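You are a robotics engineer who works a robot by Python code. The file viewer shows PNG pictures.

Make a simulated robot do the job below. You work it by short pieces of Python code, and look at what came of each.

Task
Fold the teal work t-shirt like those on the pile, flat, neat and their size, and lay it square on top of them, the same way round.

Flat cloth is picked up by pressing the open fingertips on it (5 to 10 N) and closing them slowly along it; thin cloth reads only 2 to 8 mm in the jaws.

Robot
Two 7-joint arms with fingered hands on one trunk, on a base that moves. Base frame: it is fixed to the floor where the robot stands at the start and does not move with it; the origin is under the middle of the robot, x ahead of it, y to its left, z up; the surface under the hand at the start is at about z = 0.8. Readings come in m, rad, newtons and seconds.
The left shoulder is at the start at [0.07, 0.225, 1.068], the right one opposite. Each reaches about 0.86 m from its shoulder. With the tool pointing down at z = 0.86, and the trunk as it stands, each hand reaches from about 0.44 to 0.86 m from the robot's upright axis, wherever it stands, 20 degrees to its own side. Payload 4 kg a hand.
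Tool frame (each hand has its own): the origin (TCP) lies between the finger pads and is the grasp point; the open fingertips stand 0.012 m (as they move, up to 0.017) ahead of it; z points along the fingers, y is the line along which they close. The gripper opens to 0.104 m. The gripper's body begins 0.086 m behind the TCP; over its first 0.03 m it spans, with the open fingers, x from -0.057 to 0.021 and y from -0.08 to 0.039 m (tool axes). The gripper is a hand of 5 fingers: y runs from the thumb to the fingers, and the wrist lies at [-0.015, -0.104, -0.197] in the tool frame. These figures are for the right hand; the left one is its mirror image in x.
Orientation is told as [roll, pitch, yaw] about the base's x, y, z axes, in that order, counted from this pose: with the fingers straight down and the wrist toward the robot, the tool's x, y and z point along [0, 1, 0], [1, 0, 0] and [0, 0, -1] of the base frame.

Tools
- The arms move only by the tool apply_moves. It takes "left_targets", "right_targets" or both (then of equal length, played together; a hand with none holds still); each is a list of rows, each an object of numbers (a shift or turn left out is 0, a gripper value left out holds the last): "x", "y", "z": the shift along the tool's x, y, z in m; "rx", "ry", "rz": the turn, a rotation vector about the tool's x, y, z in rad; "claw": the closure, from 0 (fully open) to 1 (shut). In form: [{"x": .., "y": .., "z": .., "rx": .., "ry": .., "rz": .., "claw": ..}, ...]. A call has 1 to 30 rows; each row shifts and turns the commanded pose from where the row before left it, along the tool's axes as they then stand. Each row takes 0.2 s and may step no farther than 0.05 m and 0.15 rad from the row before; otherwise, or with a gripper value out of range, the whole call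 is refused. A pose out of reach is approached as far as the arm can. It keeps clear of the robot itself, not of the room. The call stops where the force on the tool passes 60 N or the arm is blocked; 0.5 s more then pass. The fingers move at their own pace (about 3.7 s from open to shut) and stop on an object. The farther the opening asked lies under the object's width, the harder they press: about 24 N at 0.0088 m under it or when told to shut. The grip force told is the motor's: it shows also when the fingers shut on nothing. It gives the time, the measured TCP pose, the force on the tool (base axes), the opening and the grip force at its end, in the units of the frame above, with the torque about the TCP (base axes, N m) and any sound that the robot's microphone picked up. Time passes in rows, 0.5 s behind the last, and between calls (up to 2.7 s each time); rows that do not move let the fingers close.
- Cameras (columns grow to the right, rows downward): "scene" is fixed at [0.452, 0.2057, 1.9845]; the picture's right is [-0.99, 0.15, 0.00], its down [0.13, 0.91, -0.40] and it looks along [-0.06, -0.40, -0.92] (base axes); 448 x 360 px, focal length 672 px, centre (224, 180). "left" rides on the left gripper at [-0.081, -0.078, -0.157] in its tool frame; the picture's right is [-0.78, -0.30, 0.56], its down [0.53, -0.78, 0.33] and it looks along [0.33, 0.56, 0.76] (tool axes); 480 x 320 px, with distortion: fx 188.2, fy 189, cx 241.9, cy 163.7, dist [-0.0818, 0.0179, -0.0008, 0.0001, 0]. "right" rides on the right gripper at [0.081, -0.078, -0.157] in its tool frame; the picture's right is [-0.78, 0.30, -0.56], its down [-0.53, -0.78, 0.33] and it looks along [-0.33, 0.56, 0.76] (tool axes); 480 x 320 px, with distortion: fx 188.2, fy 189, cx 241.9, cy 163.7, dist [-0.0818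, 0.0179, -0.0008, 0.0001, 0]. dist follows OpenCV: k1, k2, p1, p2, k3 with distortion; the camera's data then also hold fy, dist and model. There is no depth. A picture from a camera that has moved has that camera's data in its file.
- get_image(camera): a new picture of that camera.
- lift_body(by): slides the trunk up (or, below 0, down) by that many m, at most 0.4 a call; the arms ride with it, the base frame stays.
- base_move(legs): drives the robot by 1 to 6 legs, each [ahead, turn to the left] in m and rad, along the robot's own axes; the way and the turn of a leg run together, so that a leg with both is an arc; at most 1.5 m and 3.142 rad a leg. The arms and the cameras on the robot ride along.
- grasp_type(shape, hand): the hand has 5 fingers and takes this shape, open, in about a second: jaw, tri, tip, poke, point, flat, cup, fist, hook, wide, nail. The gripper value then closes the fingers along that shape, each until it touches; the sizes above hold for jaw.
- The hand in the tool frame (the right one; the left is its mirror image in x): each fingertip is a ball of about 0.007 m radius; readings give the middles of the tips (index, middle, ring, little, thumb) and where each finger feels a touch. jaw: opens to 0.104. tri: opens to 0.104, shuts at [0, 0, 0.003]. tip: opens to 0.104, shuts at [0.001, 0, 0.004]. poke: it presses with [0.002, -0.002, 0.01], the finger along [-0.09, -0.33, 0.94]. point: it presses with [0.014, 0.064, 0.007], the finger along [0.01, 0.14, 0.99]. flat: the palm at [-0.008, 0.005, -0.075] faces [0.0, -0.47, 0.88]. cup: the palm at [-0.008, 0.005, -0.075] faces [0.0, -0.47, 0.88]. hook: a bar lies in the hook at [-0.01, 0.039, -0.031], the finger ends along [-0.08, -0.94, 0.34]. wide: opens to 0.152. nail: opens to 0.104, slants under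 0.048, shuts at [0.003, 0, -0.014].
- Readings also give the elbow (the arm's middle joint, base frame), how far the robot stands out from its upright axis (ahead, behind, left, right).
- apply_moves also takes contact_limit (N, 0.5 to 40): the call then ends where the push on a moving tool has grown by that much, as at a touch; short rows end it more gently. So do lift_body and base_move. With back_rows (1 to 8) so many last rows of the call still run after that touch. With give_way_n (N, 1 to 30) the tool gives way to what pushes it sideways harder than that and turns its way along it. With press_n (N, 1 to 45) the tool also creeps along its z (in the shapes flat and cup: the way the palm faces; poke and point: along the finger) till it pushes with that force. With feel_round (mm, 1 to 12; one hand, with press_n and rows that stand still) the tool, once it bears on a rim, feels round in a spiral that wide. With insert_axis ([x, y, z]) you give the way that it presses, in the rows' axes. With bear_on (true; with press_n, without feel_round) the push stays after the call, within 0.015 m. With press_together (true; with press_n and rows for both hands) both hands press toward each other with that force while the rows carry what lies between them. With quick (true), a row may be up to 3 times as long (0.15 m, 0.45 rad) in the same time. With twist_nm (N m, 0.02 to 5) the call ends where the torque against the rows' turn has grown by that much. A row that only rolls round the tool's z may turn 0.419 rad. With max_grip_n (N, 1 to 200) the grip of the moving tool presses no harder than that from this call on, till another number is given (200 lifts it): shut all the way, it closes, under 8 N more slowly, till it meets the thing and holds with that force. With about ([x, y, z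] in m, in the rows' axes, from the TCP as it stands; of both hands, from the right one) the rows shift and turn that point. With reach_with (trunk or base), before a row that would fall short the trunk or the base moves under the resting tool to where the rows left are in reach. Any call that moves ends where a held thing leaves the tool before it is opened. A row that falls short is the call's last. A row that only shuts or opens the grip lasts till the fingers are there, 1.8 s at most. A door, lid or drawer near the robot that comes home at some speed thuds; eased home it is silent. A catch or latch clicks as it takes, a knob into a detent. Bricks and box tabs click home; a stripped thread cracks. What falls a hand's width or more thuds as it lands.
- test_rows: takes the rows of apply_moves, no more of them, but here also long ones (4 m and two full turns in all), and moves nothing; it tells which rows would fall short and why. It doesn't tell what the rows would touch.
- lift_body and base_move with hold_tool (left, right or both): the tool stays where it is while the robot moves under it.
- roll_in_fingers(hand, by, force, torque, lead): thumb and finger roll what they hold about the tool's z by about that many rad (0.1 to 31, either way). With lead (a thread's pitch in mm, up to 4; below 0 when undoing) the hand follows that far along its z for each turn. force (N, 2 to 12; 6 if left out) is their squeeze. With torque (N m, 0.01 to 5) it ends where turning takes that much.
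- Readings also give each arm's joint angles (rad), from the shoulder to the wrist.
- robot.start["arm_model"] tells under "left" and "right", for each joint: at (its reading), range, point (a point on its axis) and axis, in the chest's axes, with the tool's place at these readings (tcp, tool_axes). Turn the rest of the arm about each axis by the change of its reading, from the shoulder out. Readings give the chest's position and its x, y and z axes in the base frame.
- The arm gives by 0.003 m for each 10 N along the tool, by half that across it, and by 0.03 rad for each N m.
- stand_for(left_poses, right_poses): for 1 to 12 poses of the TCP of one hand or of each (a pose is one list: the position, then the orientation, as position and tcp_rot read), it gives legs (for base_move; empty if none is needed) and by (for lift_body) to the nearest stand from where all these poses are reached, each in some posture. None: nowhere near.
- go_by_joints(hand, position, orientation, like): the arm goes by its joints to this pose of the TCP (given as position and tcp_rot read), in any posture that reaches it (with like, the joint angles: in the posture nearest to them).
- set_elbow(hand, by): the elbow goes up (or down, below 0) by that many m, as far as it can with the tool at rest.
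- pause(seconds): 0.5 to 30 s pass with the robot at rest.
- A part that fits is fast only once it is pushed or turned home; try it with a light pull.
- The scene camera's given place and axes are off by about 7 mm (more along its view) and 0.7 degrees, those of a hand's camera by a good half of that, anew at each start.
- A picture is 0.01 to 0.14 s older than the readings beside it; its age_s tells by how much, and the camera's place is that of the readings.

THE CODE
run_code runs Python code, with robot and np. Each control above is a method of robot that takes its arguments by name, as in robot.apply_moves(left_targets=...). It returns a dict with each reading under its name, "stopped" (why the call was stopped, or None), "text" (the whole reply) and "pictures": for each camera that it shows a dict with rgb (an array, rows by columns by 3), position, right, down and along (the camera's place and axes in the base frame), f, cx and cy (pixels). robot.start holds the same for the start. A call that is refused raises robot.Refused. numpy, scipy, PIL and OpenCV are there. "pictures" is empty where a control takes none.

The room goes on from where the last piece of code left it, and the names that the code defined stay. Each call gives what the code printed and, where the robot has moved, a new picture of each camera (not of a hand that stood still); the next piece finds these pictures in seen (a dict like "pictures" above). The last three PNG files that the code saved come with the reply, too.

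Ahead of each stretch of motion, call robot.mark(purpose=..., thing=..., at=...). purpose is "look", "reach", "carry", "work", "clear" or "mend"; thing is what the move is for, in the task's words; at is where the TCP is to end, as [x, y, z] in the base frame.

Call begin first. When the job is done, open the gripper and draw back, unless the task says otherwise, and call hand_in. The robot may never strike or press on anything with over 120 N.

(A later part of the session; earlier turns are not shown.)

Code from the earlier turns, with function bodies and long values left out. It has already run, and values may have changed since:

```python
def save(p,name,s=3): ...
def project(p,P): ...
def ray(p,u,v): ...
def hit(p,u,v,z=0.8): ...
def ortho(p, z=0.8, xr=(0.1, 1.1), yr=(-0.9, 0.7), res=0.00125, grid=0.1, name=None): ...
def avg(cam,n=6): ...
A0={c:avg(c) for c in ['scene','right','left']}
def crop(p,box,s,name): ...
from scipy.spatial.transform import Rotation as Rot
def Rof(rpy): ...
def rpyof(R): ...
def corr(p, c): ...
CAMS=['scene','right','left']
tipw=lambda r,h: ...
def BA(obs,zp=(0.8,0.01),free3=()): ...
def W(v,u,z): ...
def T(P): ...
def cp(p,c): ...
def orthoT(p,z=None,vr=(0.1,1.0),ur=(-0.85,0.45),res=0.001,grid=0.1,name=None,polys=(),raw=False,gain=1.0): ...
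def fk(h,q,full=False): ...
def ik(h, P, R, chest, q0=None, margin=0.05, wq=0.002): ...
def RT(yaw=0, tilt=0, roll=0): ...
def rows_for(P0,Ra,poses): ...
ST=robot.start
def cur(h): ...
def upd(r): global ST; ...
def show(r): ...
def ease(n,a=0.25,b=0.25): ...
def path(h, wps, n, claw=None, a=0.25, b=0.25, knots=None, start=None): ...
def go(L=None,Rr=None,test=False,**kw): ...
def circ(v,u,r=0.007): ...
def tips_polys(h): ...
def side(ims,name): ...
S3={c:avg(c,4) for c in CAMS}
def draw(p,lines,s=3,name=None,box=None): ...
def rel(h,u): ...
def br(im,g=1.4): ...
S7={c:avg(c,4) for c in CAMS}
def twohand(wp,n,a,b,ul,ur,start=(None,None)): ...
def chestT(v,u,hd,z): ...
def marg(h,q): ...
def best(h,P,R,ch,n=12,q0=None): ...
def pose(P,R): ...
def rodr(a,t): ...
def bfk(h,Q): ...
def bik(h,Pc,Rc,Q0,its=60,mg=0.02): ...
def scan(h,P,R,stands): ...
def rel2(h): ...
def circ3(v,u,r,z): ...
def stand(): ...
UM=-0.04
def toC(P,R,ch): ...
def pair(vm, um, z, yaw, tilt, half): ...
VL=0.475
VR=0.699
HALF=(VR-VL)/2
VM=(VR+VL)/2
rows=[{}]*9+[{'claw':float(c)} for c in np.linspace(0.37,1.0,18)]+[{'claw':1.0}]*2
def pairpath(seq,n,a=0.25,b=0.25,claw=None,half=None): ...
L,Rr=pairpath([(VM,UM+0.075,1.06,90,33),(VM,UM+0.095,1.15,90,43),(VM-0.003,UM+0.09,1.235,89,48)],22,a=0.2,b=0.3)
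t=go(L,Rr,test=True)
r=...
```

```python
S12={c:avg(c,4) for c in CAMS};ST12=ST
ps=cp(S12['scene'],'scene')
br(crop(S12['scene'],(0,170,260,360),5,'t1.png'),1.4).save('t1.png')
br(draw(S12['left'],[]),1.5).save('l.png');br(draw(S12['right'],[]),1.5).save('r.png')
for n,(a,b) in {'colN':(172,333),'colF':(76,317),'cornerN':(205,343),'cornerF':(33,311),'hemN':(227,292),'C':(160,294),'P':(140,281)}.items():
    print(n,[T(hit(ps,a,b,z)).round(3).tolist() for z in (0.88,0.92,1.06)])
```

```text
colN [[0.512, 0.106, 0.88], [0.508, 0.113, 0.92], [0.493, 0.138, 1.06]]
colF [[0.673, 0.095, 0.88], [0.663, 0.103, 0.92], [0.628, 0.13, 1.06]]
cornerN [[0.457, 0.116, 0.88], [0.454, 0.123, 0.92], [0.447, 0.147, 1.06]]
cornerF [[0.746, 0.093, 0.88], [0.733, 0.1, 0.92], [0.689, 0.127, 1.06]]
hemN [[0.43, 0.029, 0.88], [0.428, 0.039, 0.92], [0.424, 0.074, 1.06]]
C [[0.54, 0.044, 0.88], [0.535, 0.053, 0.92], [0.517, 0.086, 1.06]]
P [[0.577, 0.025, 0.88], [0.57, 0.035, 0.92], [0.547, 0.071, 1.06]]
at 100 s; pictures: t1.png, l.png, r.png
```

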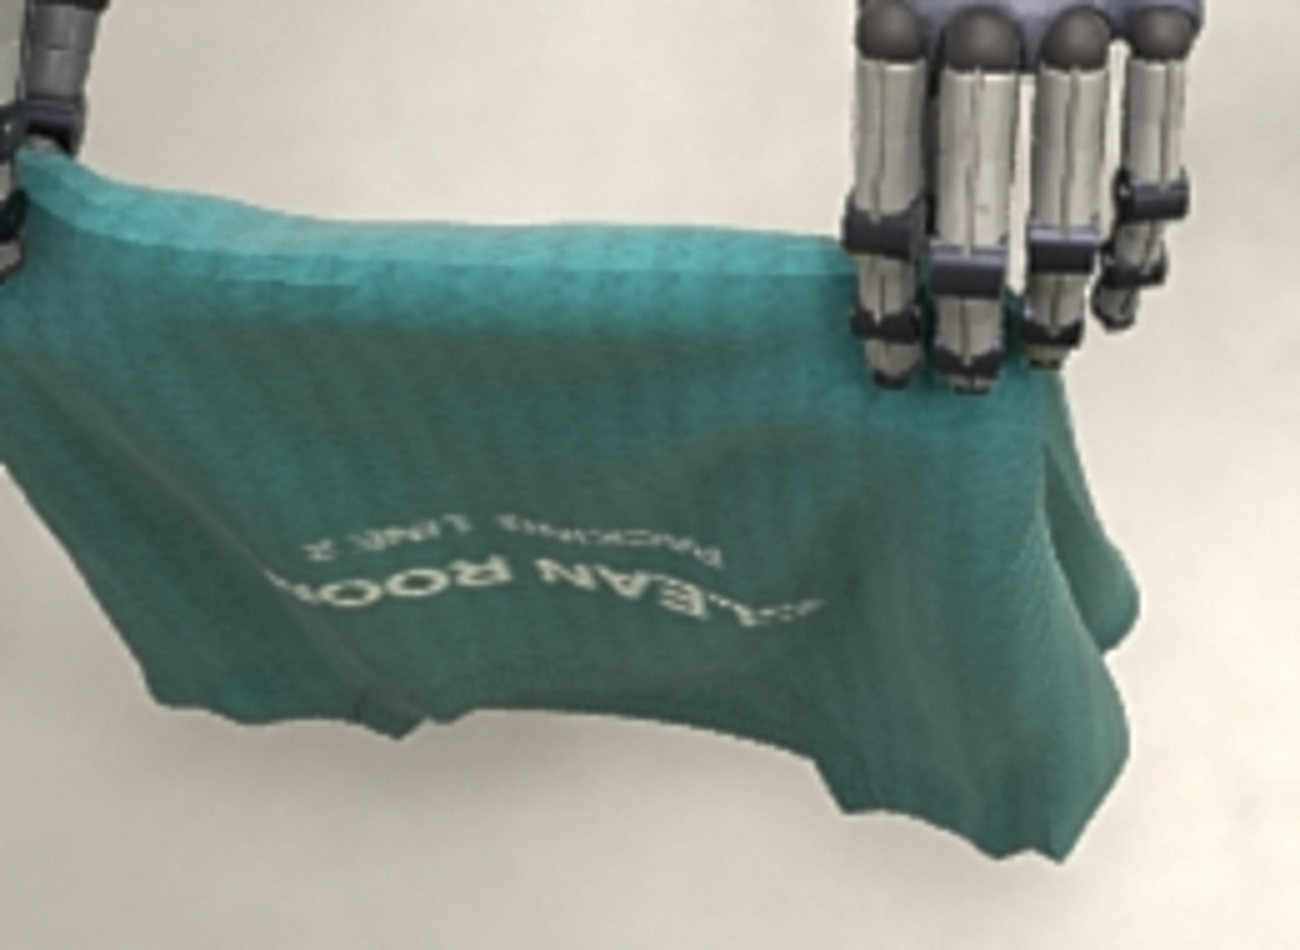

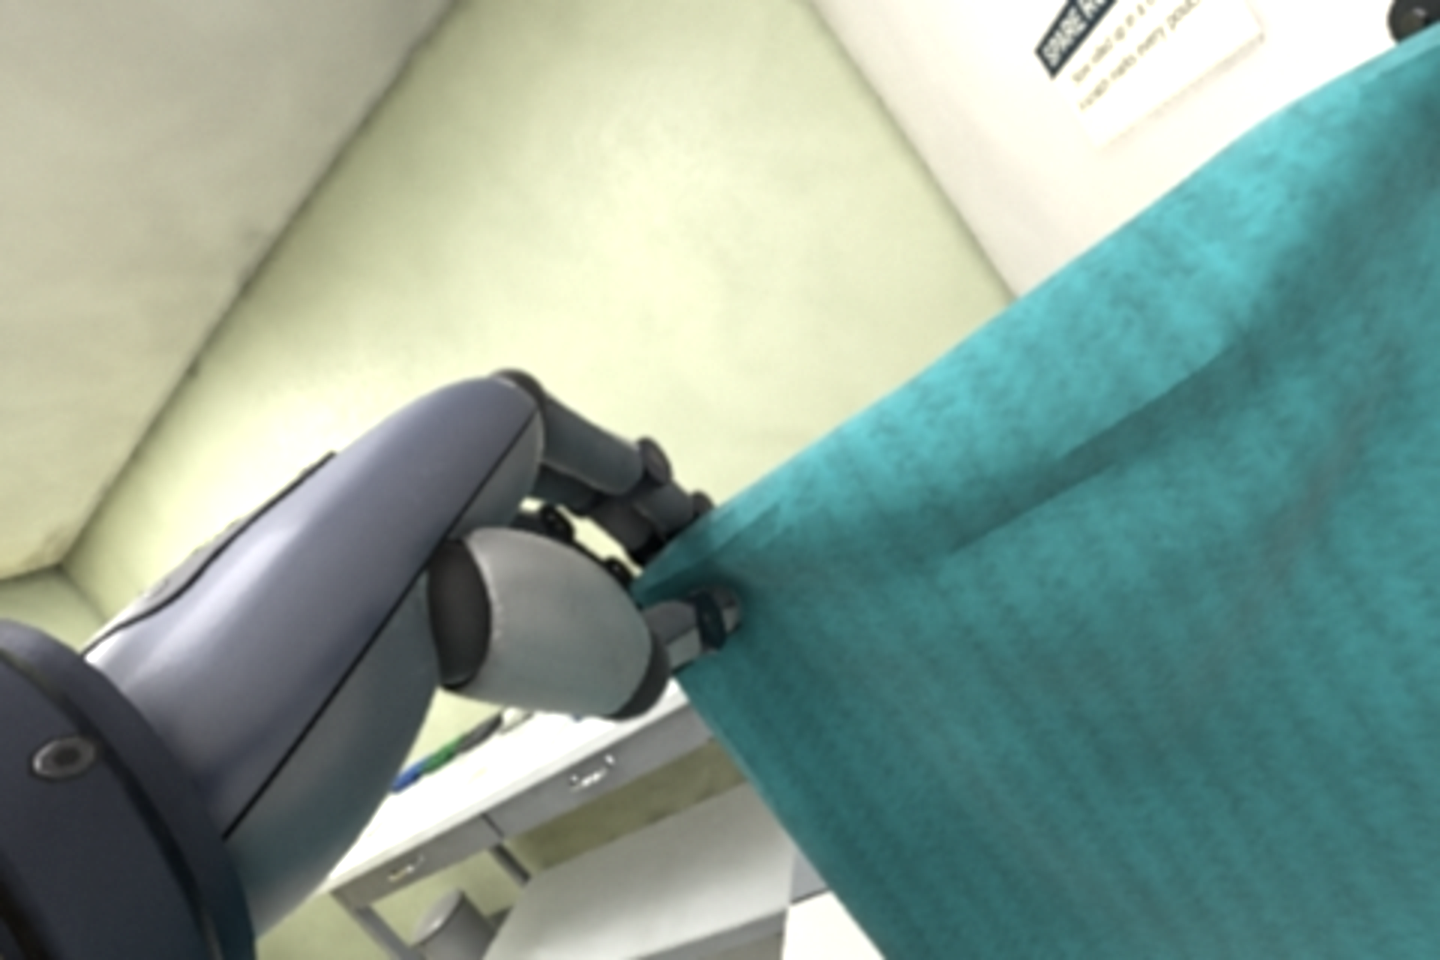

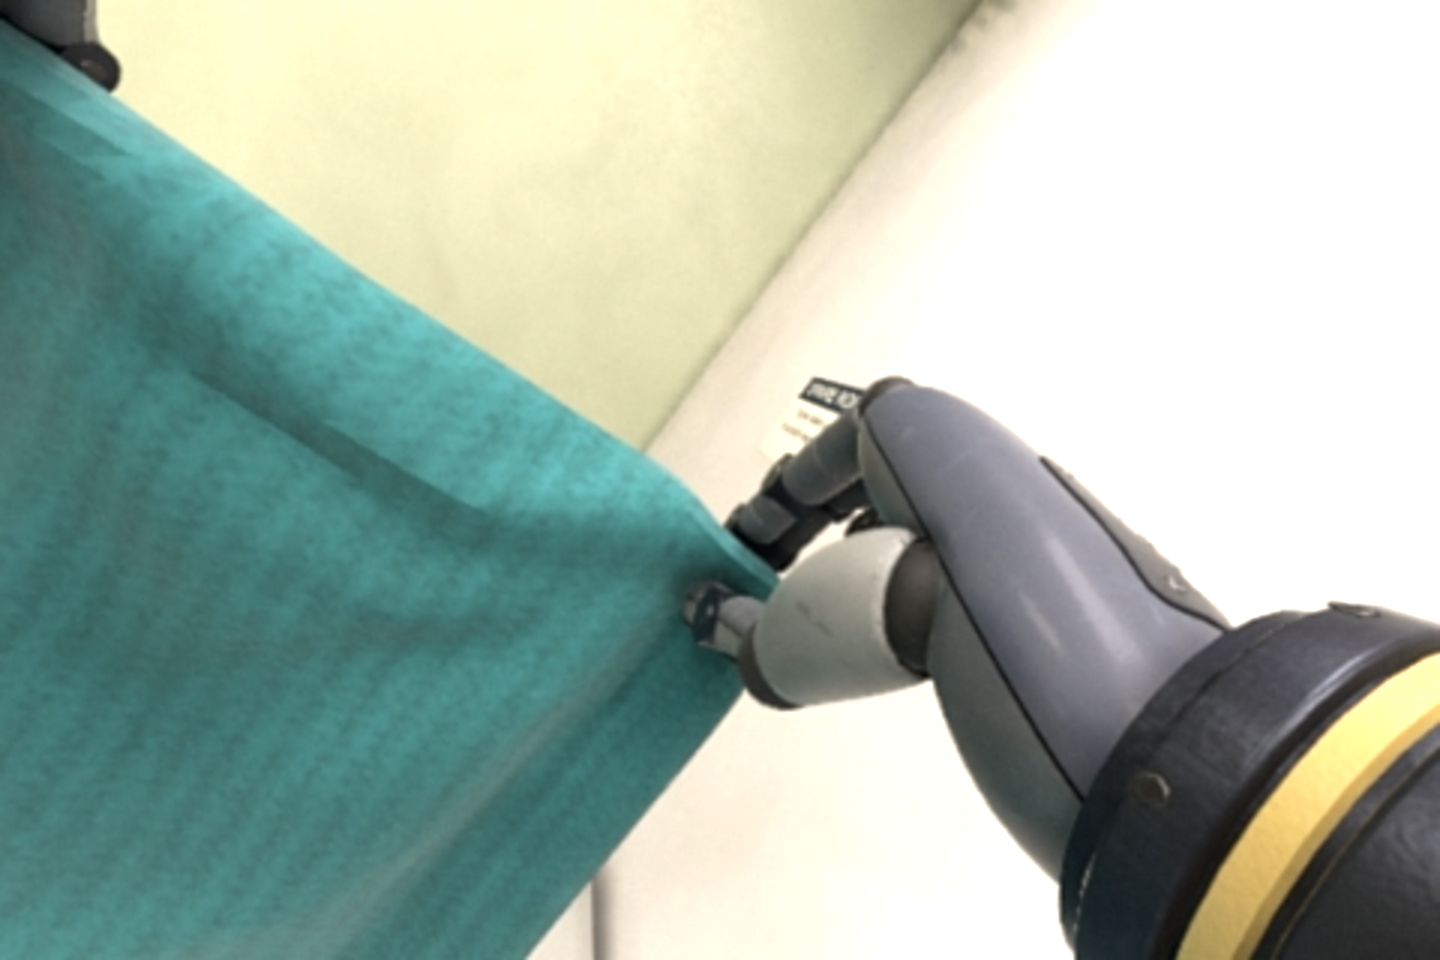

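```python
UP=-0.581
robot.mark(purpose='carry',thing='folded teal work t-shirt onto the pile',at=pair(0.535,UP,0.885,0,48,HALF)[1][0].tolist())
r=upd(robot.base_move(legs=[[0.0,float(np.radians(-9.0-stand()[2]))]]));show(r);print(stand())
seq=[(0.78,UP,1.232,15,50),(0.86,UP,1.21,0,50),(0.862,UP,1.137,0,50),(0.80,UP,1.088,0,50),(0.70,UP,1.005,0,49),(0.60,UP,0.925,0,48),(0.535,UP,0.885,0,48),(0.46,UP,0.89,0,48)]
pp=[pair(*s,HALF) for s in seq]
t=robot.test_rows(left_targets=rows_for(*cur('left'),[p[0] for p in pp]),right_targets=rows_for(*cur('right'),[p[1] for p in pp]));print(t['text'].split('left fingertips')[0])
for i,h in enumerate(('left','right')):
    q=ST[h+'_joint angles']
    for p in pp:
        q,e1,e2,pts=ik(h,*p[i],chestT(*stand()),q);print(h,q.round(2),round(e1,3),round(e2,3),'elbow',T(pts[3]).round(2),'wrist',T(pts[5]).round(2))
```

```text
stopped None t 103.3 chest [-0.0879, -0.361, 1.1388]
left vuz [ 0.6261 -0.4635  1.2344] rpy [ -0.4 -48.   25.1] F [ 0.4  1.2 -1. ] w 0.0056 g 24.0 q [2.121, -0.225, -1.864, 1.077, 0.799, -2.005, 1.698]
right vuz [ 0.7659 -0.6393  1.2336] rpy [ -0.1 -48.   24.5] F [-1.7 -0.7 -0.8] w 0.0048 g 23.9 q [1.522, 0.356, -0.55, 0.719, 1.656, -0.951, -0.792]
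(np.float64(0.002044809971819949), np.float64(-0.3715416918088455), np.float64(-8.209974136631592), np.float64(1.1388))
every row is in reach

left [ 2.04 -0.07 -1.92  1.02  0.64 -1.39  1.61] 0.0 0.0 elbow [ 0.39 -0.24  1.28] wrist [ 0.54 -0.51  1.28]
left [ 1.87 -0.09 -1.92  0.58  0.61 -0.78  1.44] 0.0 0.0 elbow [ 0.41 -0.25  1.23] wrist [ 0.64 -0.45  1.26]
left [ 1.79 -0.06 -1.99  0.67  0.46 -0.81  1.64] 0.0 0.0 elbow [ 0.42 -0.24  1.2 ] wrist [ 0.64 -0.45  1.18]
left [ 1.82  0.08 -2.03  1.13  0.34 -1.08  1.86] 0.0 0.0 elbow [ 0.42 -0.2   1.21] wrist [ 0.58 -0.45  1.13]
left [ 1.76  0.13 -2.09  1.54  0.24 -1.43  2.04] 0.0 0.0 elbow [ 0.43 -0.18  1.19] wrist [ 0.48 -0.45  1.06]
left [ 1.64  0.07 -2.15  1.77  0.17 -1.74  2.18] 0.0 0.0 elbow [ 0.43 -0.2   1.15] wrist [ 0.38 -0.45  0.98]
left [ 1.53  0.   -2.2   1.85  0.13 -1.94  2.25] 0.0 0.0 elbow [ 0.43 -0.22  1.11] wrist [ 0.32 -0.45  0.94]
left [ 1.83 -0.35 -2.41  2.01  0.66 -1.96  2.74] 0.003 0.029 elbow [ 0.38 -0.33  1.2 ] wrist [ 0.25 -0.45  0.95]
right [ 1.51  0.41 -0.74  0.84  1.25 -0.6  -0.28] 0.0 0.0 elbow [ 0.33 -0.77  1.13] wrist [ 0.6  -0.76  1.28]
right [ 1.57  0.25 -0.85  0.6   0.75 -0.44  0.19] 0.0 0.0 elbow [ 0.35 -0.72  1.15] wrist [ 0.64 -0.71  1.26]
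right [ 1.43  0.29 -0.86  0.7   0.6  -0.36  0.33] 0.0 0.0 elbow [ 0.34 -0.73  1.11] wrist [ 0.64 -0.71  1.18]
right [ 1.15  0.46 -0.75  1.19  0.32 -0.52  0.58] 0.0 0.0 elbow [ 0.3  -0.78  1.03] wrist [ 0.58 -0.71  1.13]
right [ 0.77  0.64 -0.62  1.65  0.11 -0.62  0.76] 0.0 0.0 elbow [ 0.21 -0.82  0.95] wrist [ 0.48 -0.71  1.06]
right [ 0.34  0.74 -0.47  1.95 -0.11 -0.59  0.91] 0.0 0.0 elbow [ 0.11 -0.83  0.91] wrist [ 0.38 -0.71  0.98]
right [ 0.04  0.75 -0.33  2.08 -0.29 -0.52  1.  ] 0.0 0.0 elbow [ 0.03 -0.83  0.89] wrist [ 0.32 -0.71  0.94]
right [-0.29  0.8  -0.15  2.29 -0.38 -0.51  1.07] 0.0 0.0 elbow [-0.04 -0.83  0.91] wrist [ 0.24 -0.71  0.94]
at 103 s; pictures: scene, right, left
```

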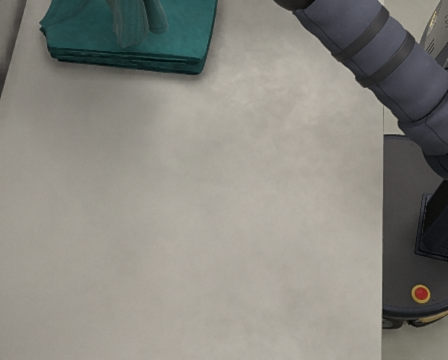

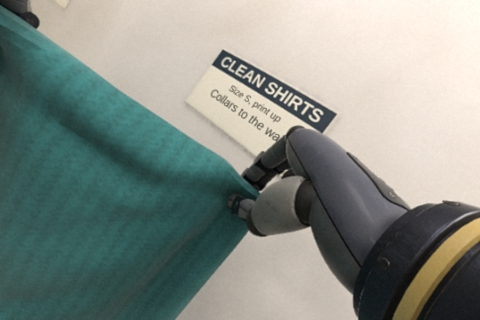

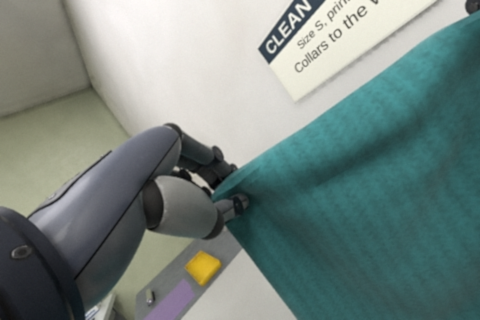

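```python
L,Rr=pairpath([(0.745,-0.567,1.234,24,49),(0.80,-0.578,1.23,9,50),(0.852,UP,1.218,0,50)],17,a=0.3,b=0.4)
print([round(float(np.linalg.norm(a[0]-b[0])),4) for a,b in zip(L,Rr)])
t=go(L,Rr,test=True)
if 'every row is in reach' in t['text']:
    r=go(L,Rr);print(T(np.array(r['left_elbow'])),T(np.array(r['right_elbow'])))
```

```text
[0.2246, 0.2245, 0.2244, 0.2243, 0.2242, 0.2241, 0.2238, 0.2239, 0.2241, 0.2241, 0.2238, 0.224, 0.2241, 0.2241, 0.224, 0.224, 0.224]
every row is in reach
left 
left_targets max step 0.021 0.07
right_targets max step 0.01 0.068
stopped None t 110.5 chest [-0.0876, -0.3605, 1.1379]
left vuz [ 0.8518 -0.4681  1.2177] rpy [  0.1 -50.1 -13.9] F [-2.3  2.  -3.4] w 0.0048 g 24.5 q [1.808, -0.045, -1.625, 0.648, 0.391, -0.866, 1.33]
right vuz [ 0.8515 -0.6922  1.2187] rpy [  0.1 -49.8 -14.1] F [-3.7 -0.7  0.3] w 0.0048 g 24.4 q [1.552, 0.269, -0.792, 0.682, 0.682, -0.506, 0.209]
[ 0.41482817 -0.23770483  1.214     ] [ 0.3470966 -0.7224908  1.146    ]
at 111 s; pictures: scene, right, left
```

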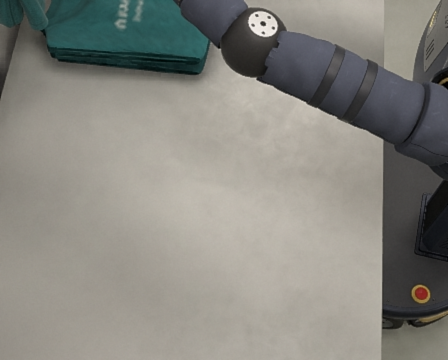

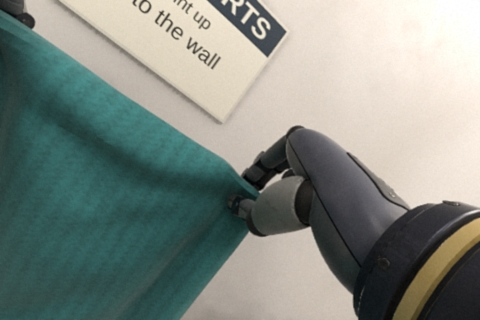

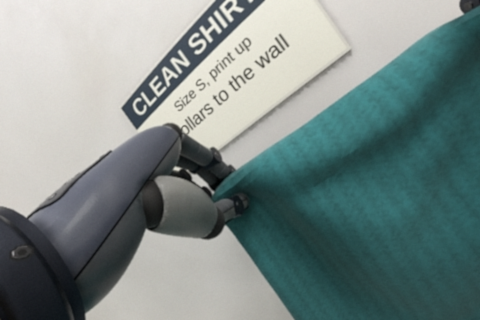

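```python
S13={'scene':avg('scene',6)};ST13=ST
ps=cp(S13['scene'],'scene')
br(crop(S13['scene'],(0,0,120,90),10,'t1.png'),1.5).save('t1.png')
for n,(a,b) in {'hemcorner':(38,28),'chestcorner':(8,27)}.items():
    print(n,[T(hit(ps,a,b,z)).round(3).tolist() for z in (0.88,0.90,0.93)])
rect=[(0.51,-0.442),(0.84,-0.442),(0.84,-0.72),(0.51,-0.72),(0.51,-0.442)]
ims=[orthoT(cp(s[c],c),z=0.853,vr=(0.45,0.92),ur=(-0.78,-0.38),res=0.0008,grid=0.05,gain=1.2,polys=[rect]) for s,c in ((S7,'right'),(A0,'right'),(S3,'scene'))]
side(ims,'t2.png')
```

```text
hemcorner [[0.858, -0.467, 0.88], [0.849, -0.453, 0.9], [0.837, -0.432, 0.93]]
chestcorner [[0.918, -0.464, 0.88], [0.909, -0.45, 0.9], [0.894, -0.429, 0.93]]
at 111 s; pictures: t1.png, t2.png
```

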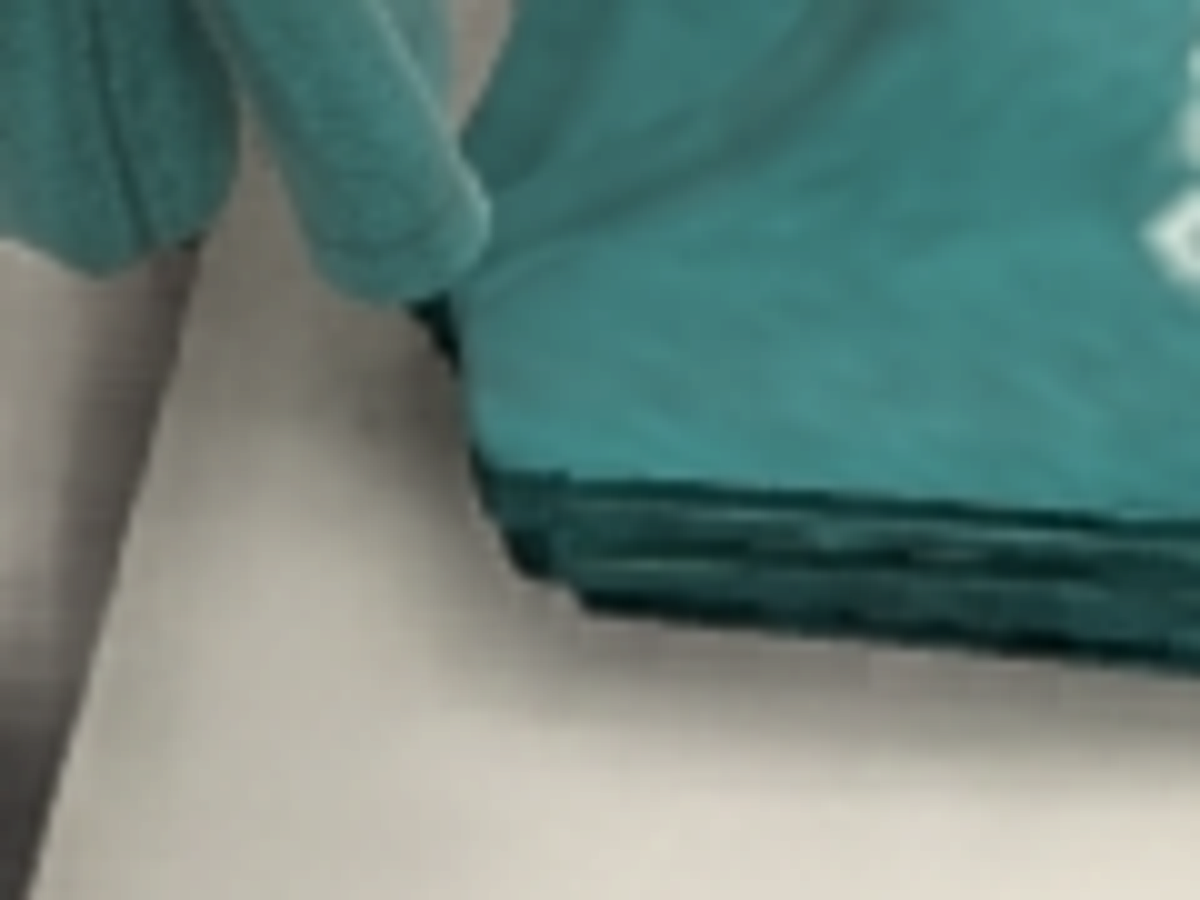

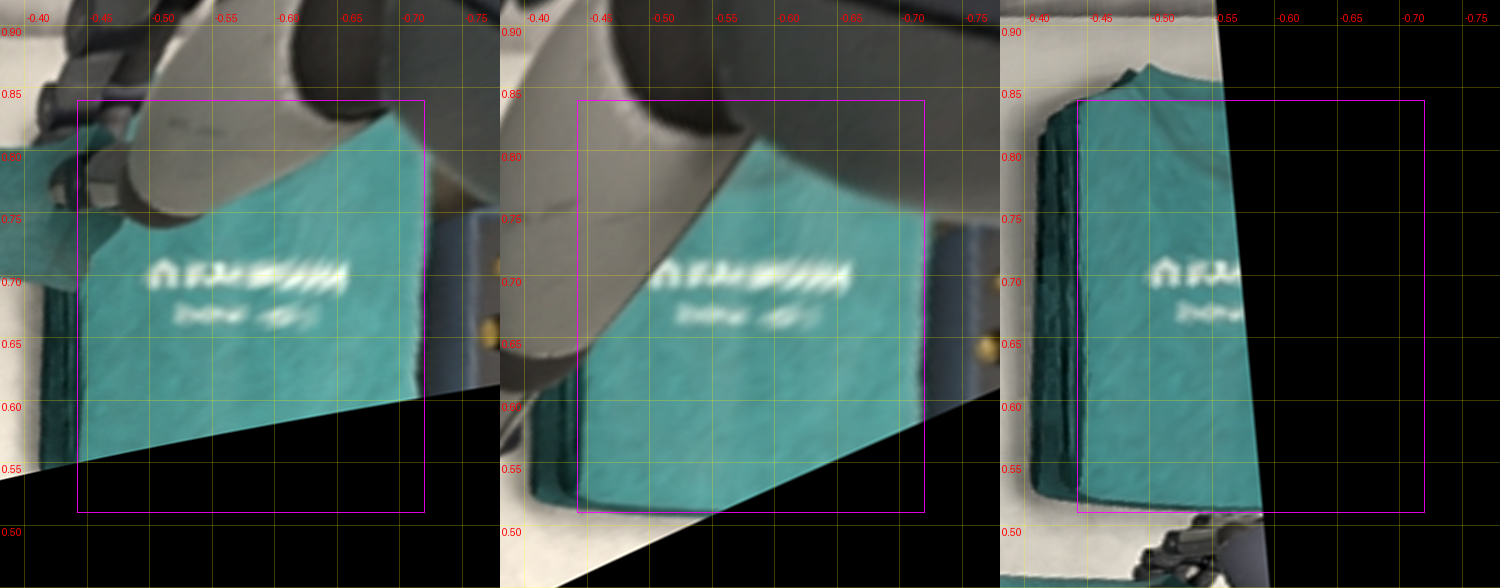

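```python
UP=-0.579
L,Rr=pairpath([(0.859,UP,1.175,0,50),(0.853,UP,1.145,0,50),(0.82,UP,1.122,0,50),(0.76,UP,1.078,0,50),(0.68,UP,1.01,0,49),(0.615,UP,0.955,0,48)],26,a=0.2,b=0.15)
t=go(L,Rr,test=True)
if 'every row is in reach' in t['text']:
    r=go(L,Rr);print(T(np.array(r['left_elbow'])),T(np.array(r['right_elbow'])))
```

```text
every row is in reach
left 
left_targets max step 0.0195 0.004
right_targets max step 0.0195 0.004
stopped None t 116.6 chest [-0.0878, -0.3606, 1.1345]
left vuz [ 0.6143 -0.4675  0.9563] rpy [  0.2 -48.1 -14.3] F [-0.8  0.9 -1.6] w 0.0048 g 24.1 q [1.471, 0.209, -1.85, 1.78, -0.031, -1.717, 1.857]
right vuz [ 0.6162 -0.692   0.9548] rpy [ -0.4 -48.4 -13.7] F [-3.5  1.4 -1.3] w 0.0044 g 24.2 q [0.433, 0.717, -0.456, 1.939, 0.005, -0.644, 0.798]
[ 0.43137276 -0.15525317  1.097     ] [ 0.13044482 -0.82906945  0.911     ]
at 117 s; pictures: scene, right, left
```

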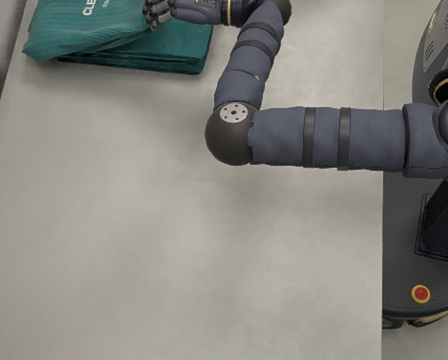

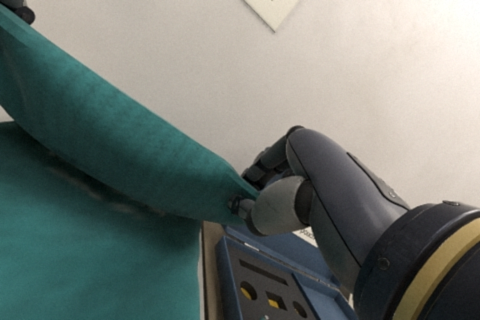

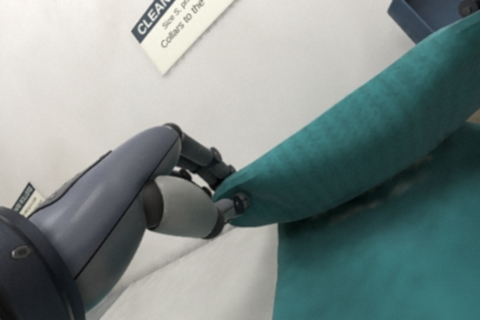

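```python
S14={c:avg(c,5) for c in CAMS};ST14=ST
br(crop(S14['scene'],(0,0,230,100),6,'t1.png'),1.4).save('t1.png')
pile=[(0.51,-0.442),(0.84,-0.442),(0.872,-0.503),(0.855,-0.58),(0.872,-0.657),(0.84,-0.718),(0.51,-0.718),(0.51,-0.442)]
ims=[orthoT(cp(S14['scene'],'scene'),z=z,vr=(0.45,0.95),ur=(-0.62,-0.33),res=0.0006,grid=0.05,gain=1.3,polys=[pile]) for z in (0.865,0.885)]
side(ims,'t2.png')
side([br(draw(S14[c],[],s=2),1.6) for c in ('left','right')],'t3.png')
```

```text
at 121 s; pictures: t1.png, t2.png, t3.png
```

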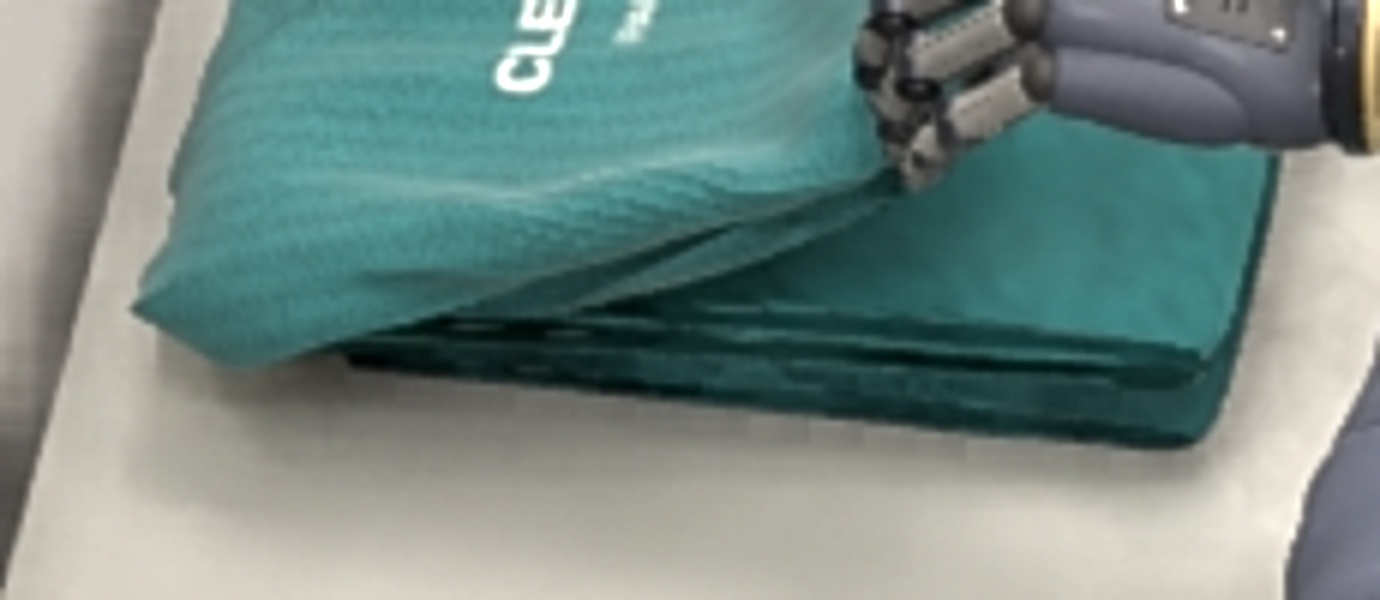

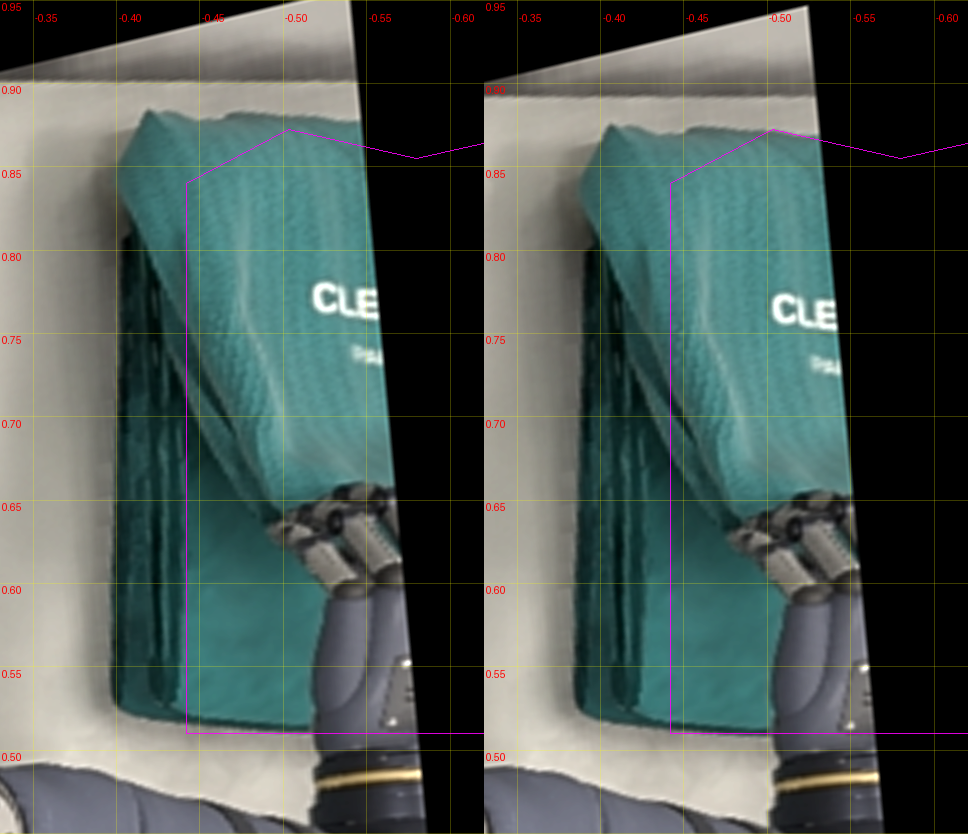

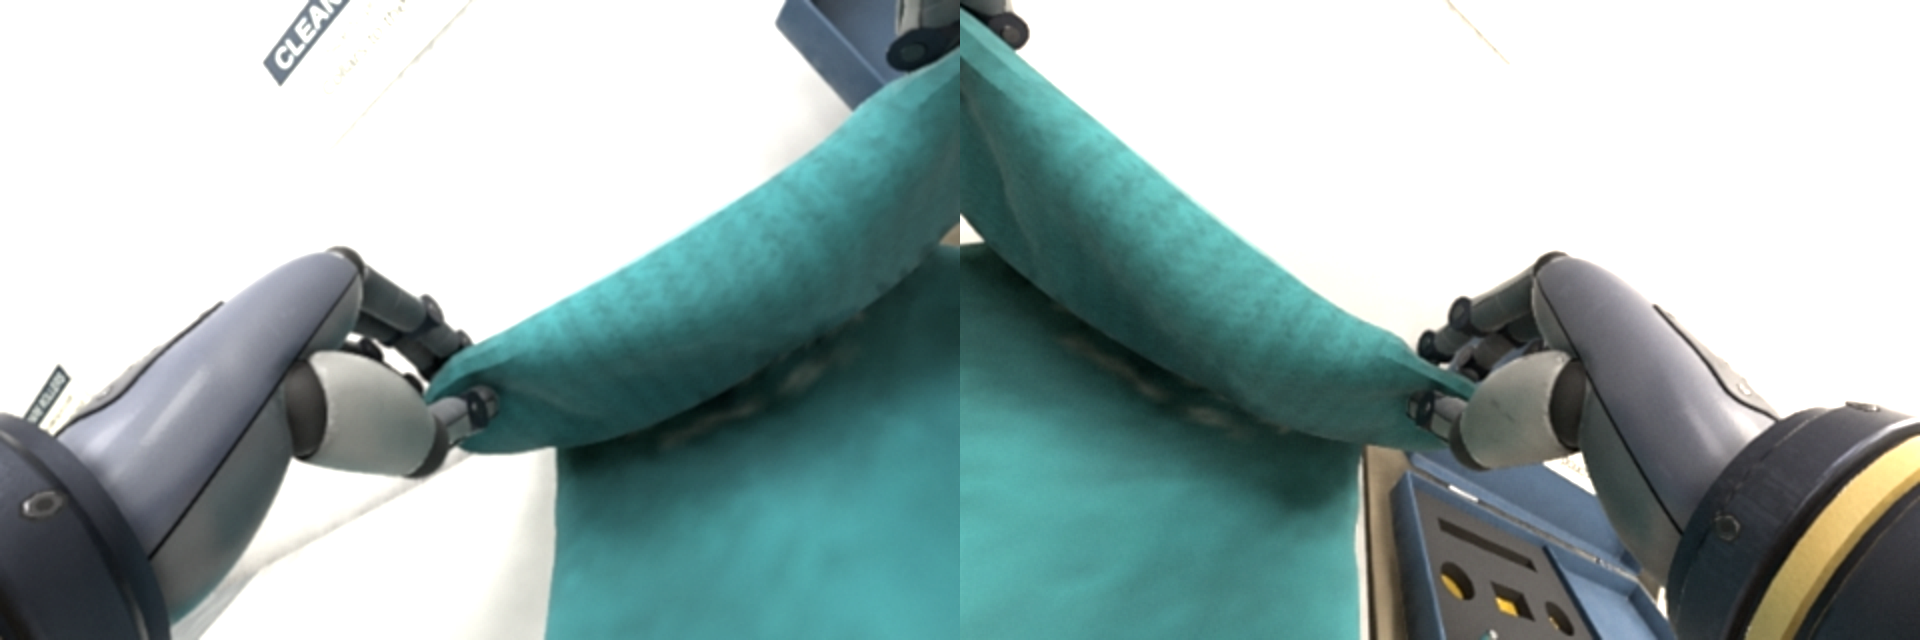

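```python
L,Rr=pairpath([(0.572,UP,0.912,0,48),(0.537,UP,0.88,0,48)],11,a=0.25,b=0.4)
t=go(L,Rr,test=True)
if 'every row is in reach' in t['text']:
    r=go(L,Rr);print(T(np.array(r['left_elbow'])),T(np.array(r['right_elbow'])))
S15={c:avg(c,5) for c in CAMS};ST15=ST
br(crop(S15['scene'],(0,0,230,100),6,'t1.png'),1.4).save('t1.png')
ims=[orthoT(cp(S15['scene'],'scene'),z=z,vr=(0.45,0.95),ur=(-0.62,-0.33),res=0.0006,grid=0.05,gain=1.3,polys=[pile]) for z in (0.865,0.885)]
side(ims,'t2.png')
side([br(draw(S15[c],[],s=2),1.4) for c in ('left','right')],'t3.png')
```

```text
every row is in reach
left 
left_targets max step 0.0147 0.001
right_targets max step 0.0147 0.002
stopped None t 123.1 chest [-0.0878, -0.3604, 1.1347]
left vuz [ 0.5366 -0.4669  0.8801] rpy [ -0.6 -47.6 -13.7] F [-1.2  2.5 -0.3] w 0.0048 g 24.2 q [1.243, 0.162, -1.904, 1.859, -0.237, -1.909, 1.885]
right vuz [ 0.5366 -0.6903  0.8805] rpy [  0.1 -47.8 -14.2] F [-1.5 -0.5  0.1] w 0.0019 g 24.2 q [0.023, 0.696, -0.288, 2.079, -0.215, -0.515, 0.88]
[ 0.41390222 -0.16785397  1.023     ] [ 0.03441163 -0.81178867  0.878     ]
at 124 s; pictures: scene, right, left, t1.png, t2.png, t3.png
```

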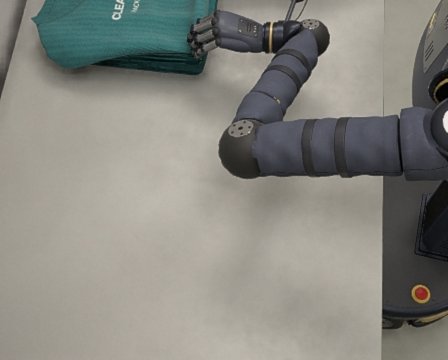

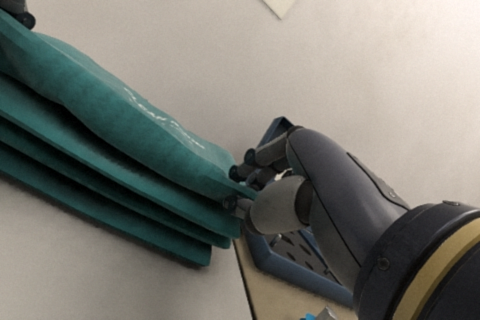

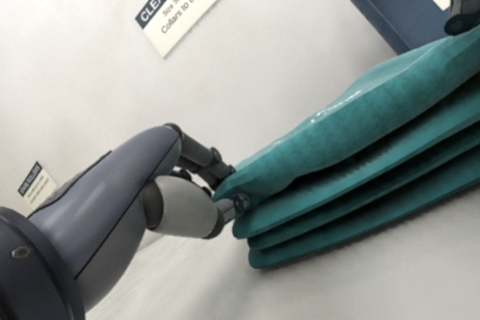

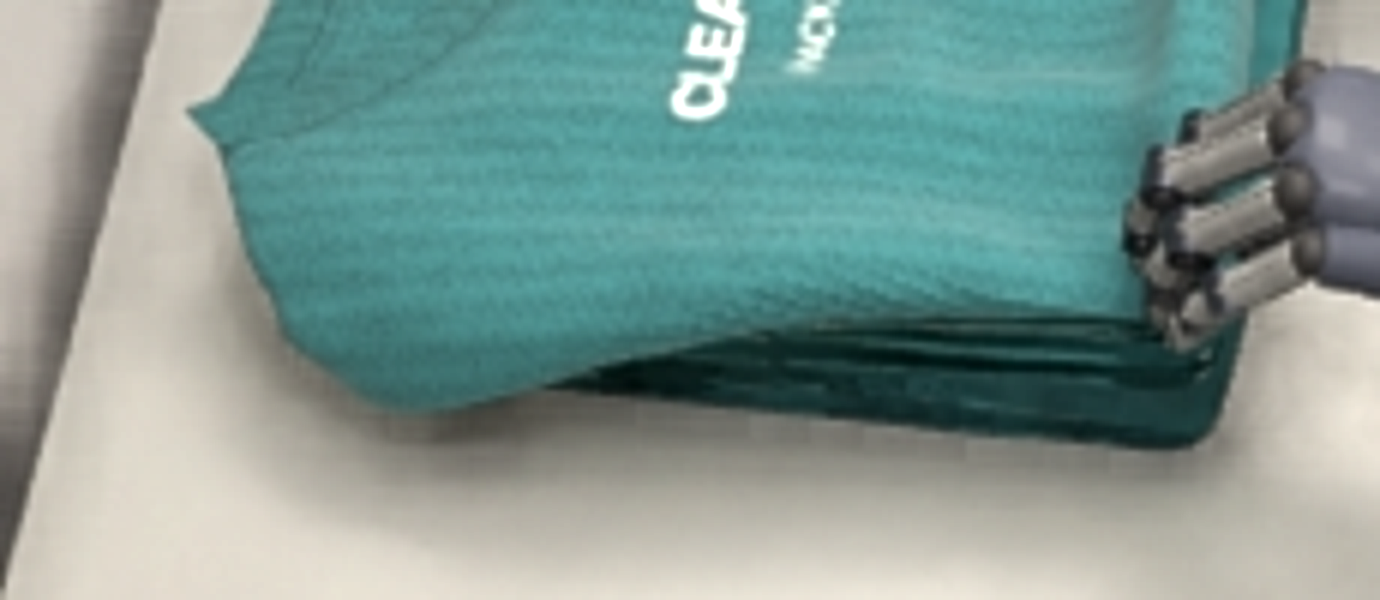

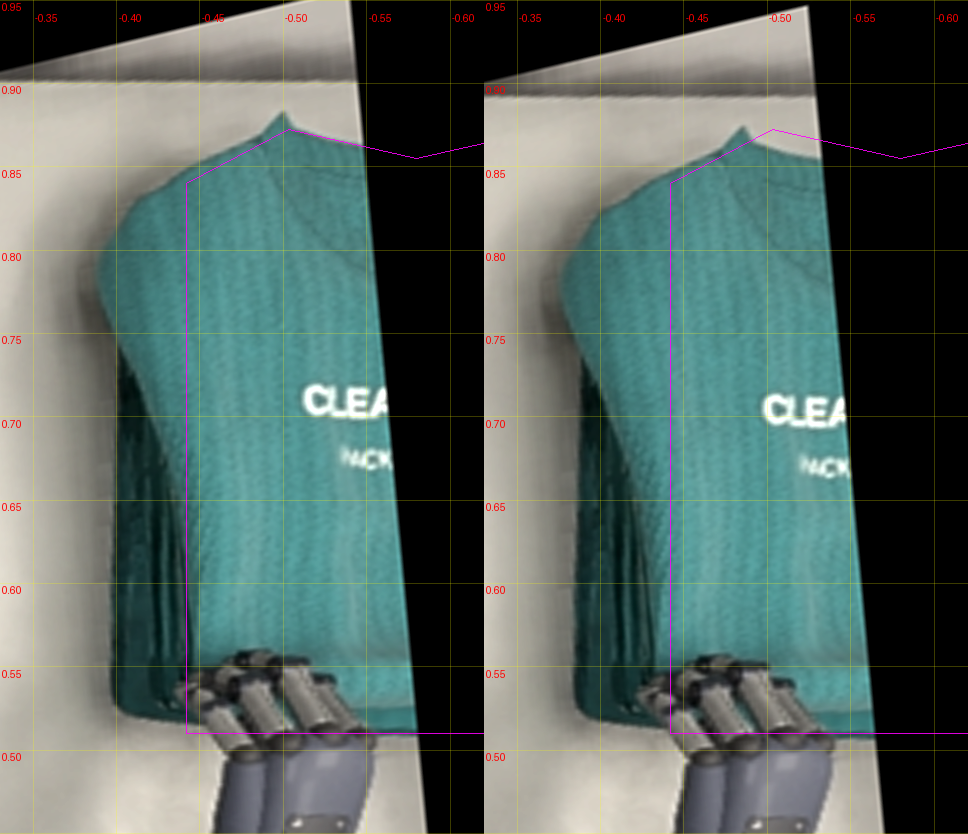

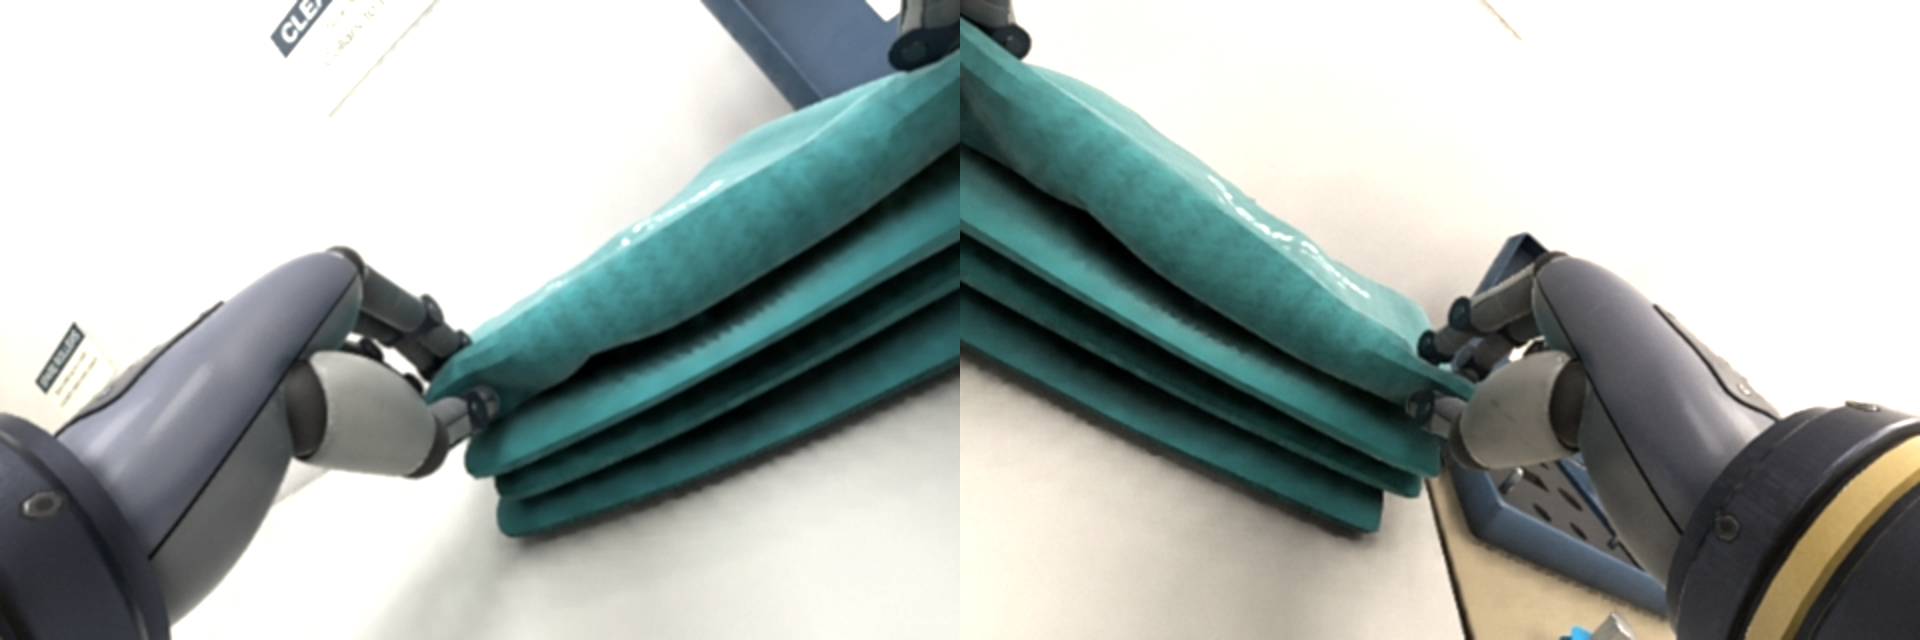

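```python
robot.mark(purpose='clear',thing='folded teal work t-shirt on the pile',at=W(0.52,-0.73,1.06).tolist())
def rel3(h):
    P,Ra=cur(h);v0,u0,z0=T(P)
    dv=[0.003,0.006,0.007,0.008,0.011,0.018,0.028,0.04,0.052];dz=[0,-0.001,-0.001,0.0,0.002,0.003,0.004,0.007,0.014]
    cl=[1,0.95,0.86,0.78,0.72,0.7,0.7,0.7,0.7]
    return [(W(v0-a,u0,z0+b),RT(0,48),c) for a,b,c in zip(dv,dz,cl)]
L1,R1=rel3('left'),rel3('right')
L2=path('left',[(W(0.47,-0.455,0.935),RT(-3,36)),(W(0.53,-0.42,1.06),RT(-8,8))],14,claw=0.6,a=0.05,b=0.4,start=L1[-1][:2])
R2=path('right',[(W(0.47,-0.70,0.935),RT(0,36)),(W(0.53,-0.73,1.06),RT(0,8))],14,claw=0.6,a=0.05,b=0.4,start=R1[-1][:2])
t=go(L1+L2,R1+R2,test=True)
if 'every row is in reach' in t['text']:
    r=go(L1+L2,R1+R2);print(T(np.array(r['left_elbow'])),T(np.array(r['right_elbow'])))
```

```text
left hand would fall short: row 18, 19, 20, 21, 22 (row 18: the arm would meet the robot's body; short by 0.016 m and 0.052 rad; another posture of the arm reaches the last pose; with reach_with the robot looks for a place from which the rows are in reach)
left 
left_targets max step 0.0189 0.077
right_targets max step 0.0187 0.076
at 124 s; pictures: scene
```

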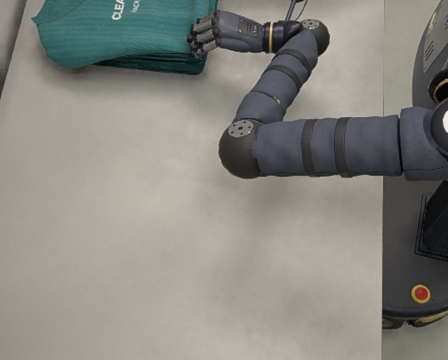

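```python
for (v,u,z,yw,tl) in ((0.56,-0.36,1.04,-20,10),(0.58,-0.33,1.04,-25,10)):
    L2=path('left',[(W(0.475,-0.44,0.935),RT(-8,38)),(W(v,u,z),RT(yw,tl))],14,claw=0.6,a=0.05,b=0.4,start=L1[-1][:2])
    t=go(L1+L2,R1+R2,test=True)
    if 'every row is in reach' in t['text']:
        r=go(L1+L2,R1+R2);print(T(np.array(r['left_elbow'])),T(np.array(r['right_elbow'])));break
```

```text
every row is in reach
left 
left_targets max step 0.0212 0.081
right_targets max step 0.0187 0.076
stopped None t 129.8 chest [-0.0878, -0.3604, 1.1347]
left vuz [ 0.5595 -0.3603  1.0409] rpy [  0.2 -10.  -33.9] F [-2.   1.8 -0.8] w 0.0389 g 0.0 q [1.246, 0.557, -0.902, 2.035, 0.778, -1.689, 0.902]
right vuz [ 0.5301 -0.7303  1.0585] rpy [ -0.1  -8.  -13.8] F [-1.6  0.   0. ] w 0.0385 g 0.1 q [1.056, 0.887, -0.517, 1.916, 0.988, -1.595, 0.492]
[ 0.40015961 -0.03833123  1.054     ] [ 0.19832379 -0.87810459  1.043     ]
at 130 s; pictures: scene, right, left
```

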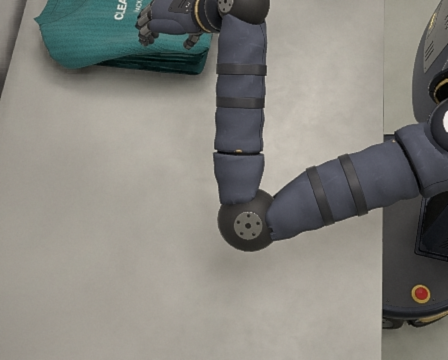

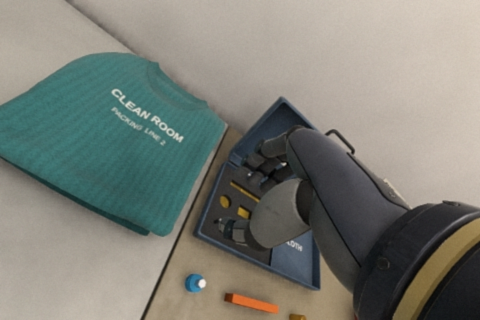

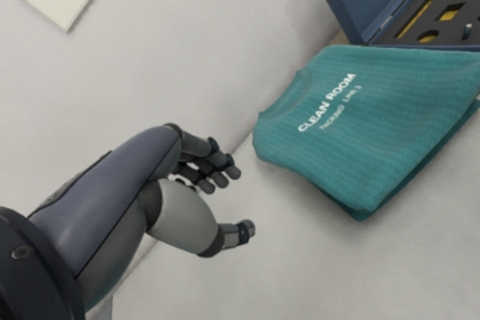

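```python
S16={c:avg(c,6) for c in CAMS};ST16=ST
ims=[orthoT(cp(S16[c],c),z=0.875,vr=(0.46,0.94),ur=(-0.78,-0.35),res=0.0008,grid=0.05,gain=1.3,polys=[pile]) for c in CAMS]
side(ims,'t1.png')
br(crop(S16['left'],(235,25,480,235),6,'l.png'),1.35).save('l.png')
br(crop(S16['right'],(0,35,245,245),6,'r.png'),1.35).save('r.png')
for c in CAMS: print(c,T(cp(S16[c],c)['position']).round(3))
```

```text
scene [0.395 0.305 1.982]
right [ 0.429 -0.65   1.201]
left [ 0.434 -0.405  1.174]
at 130 s; pictures: t1.png, l.png, r.png
```

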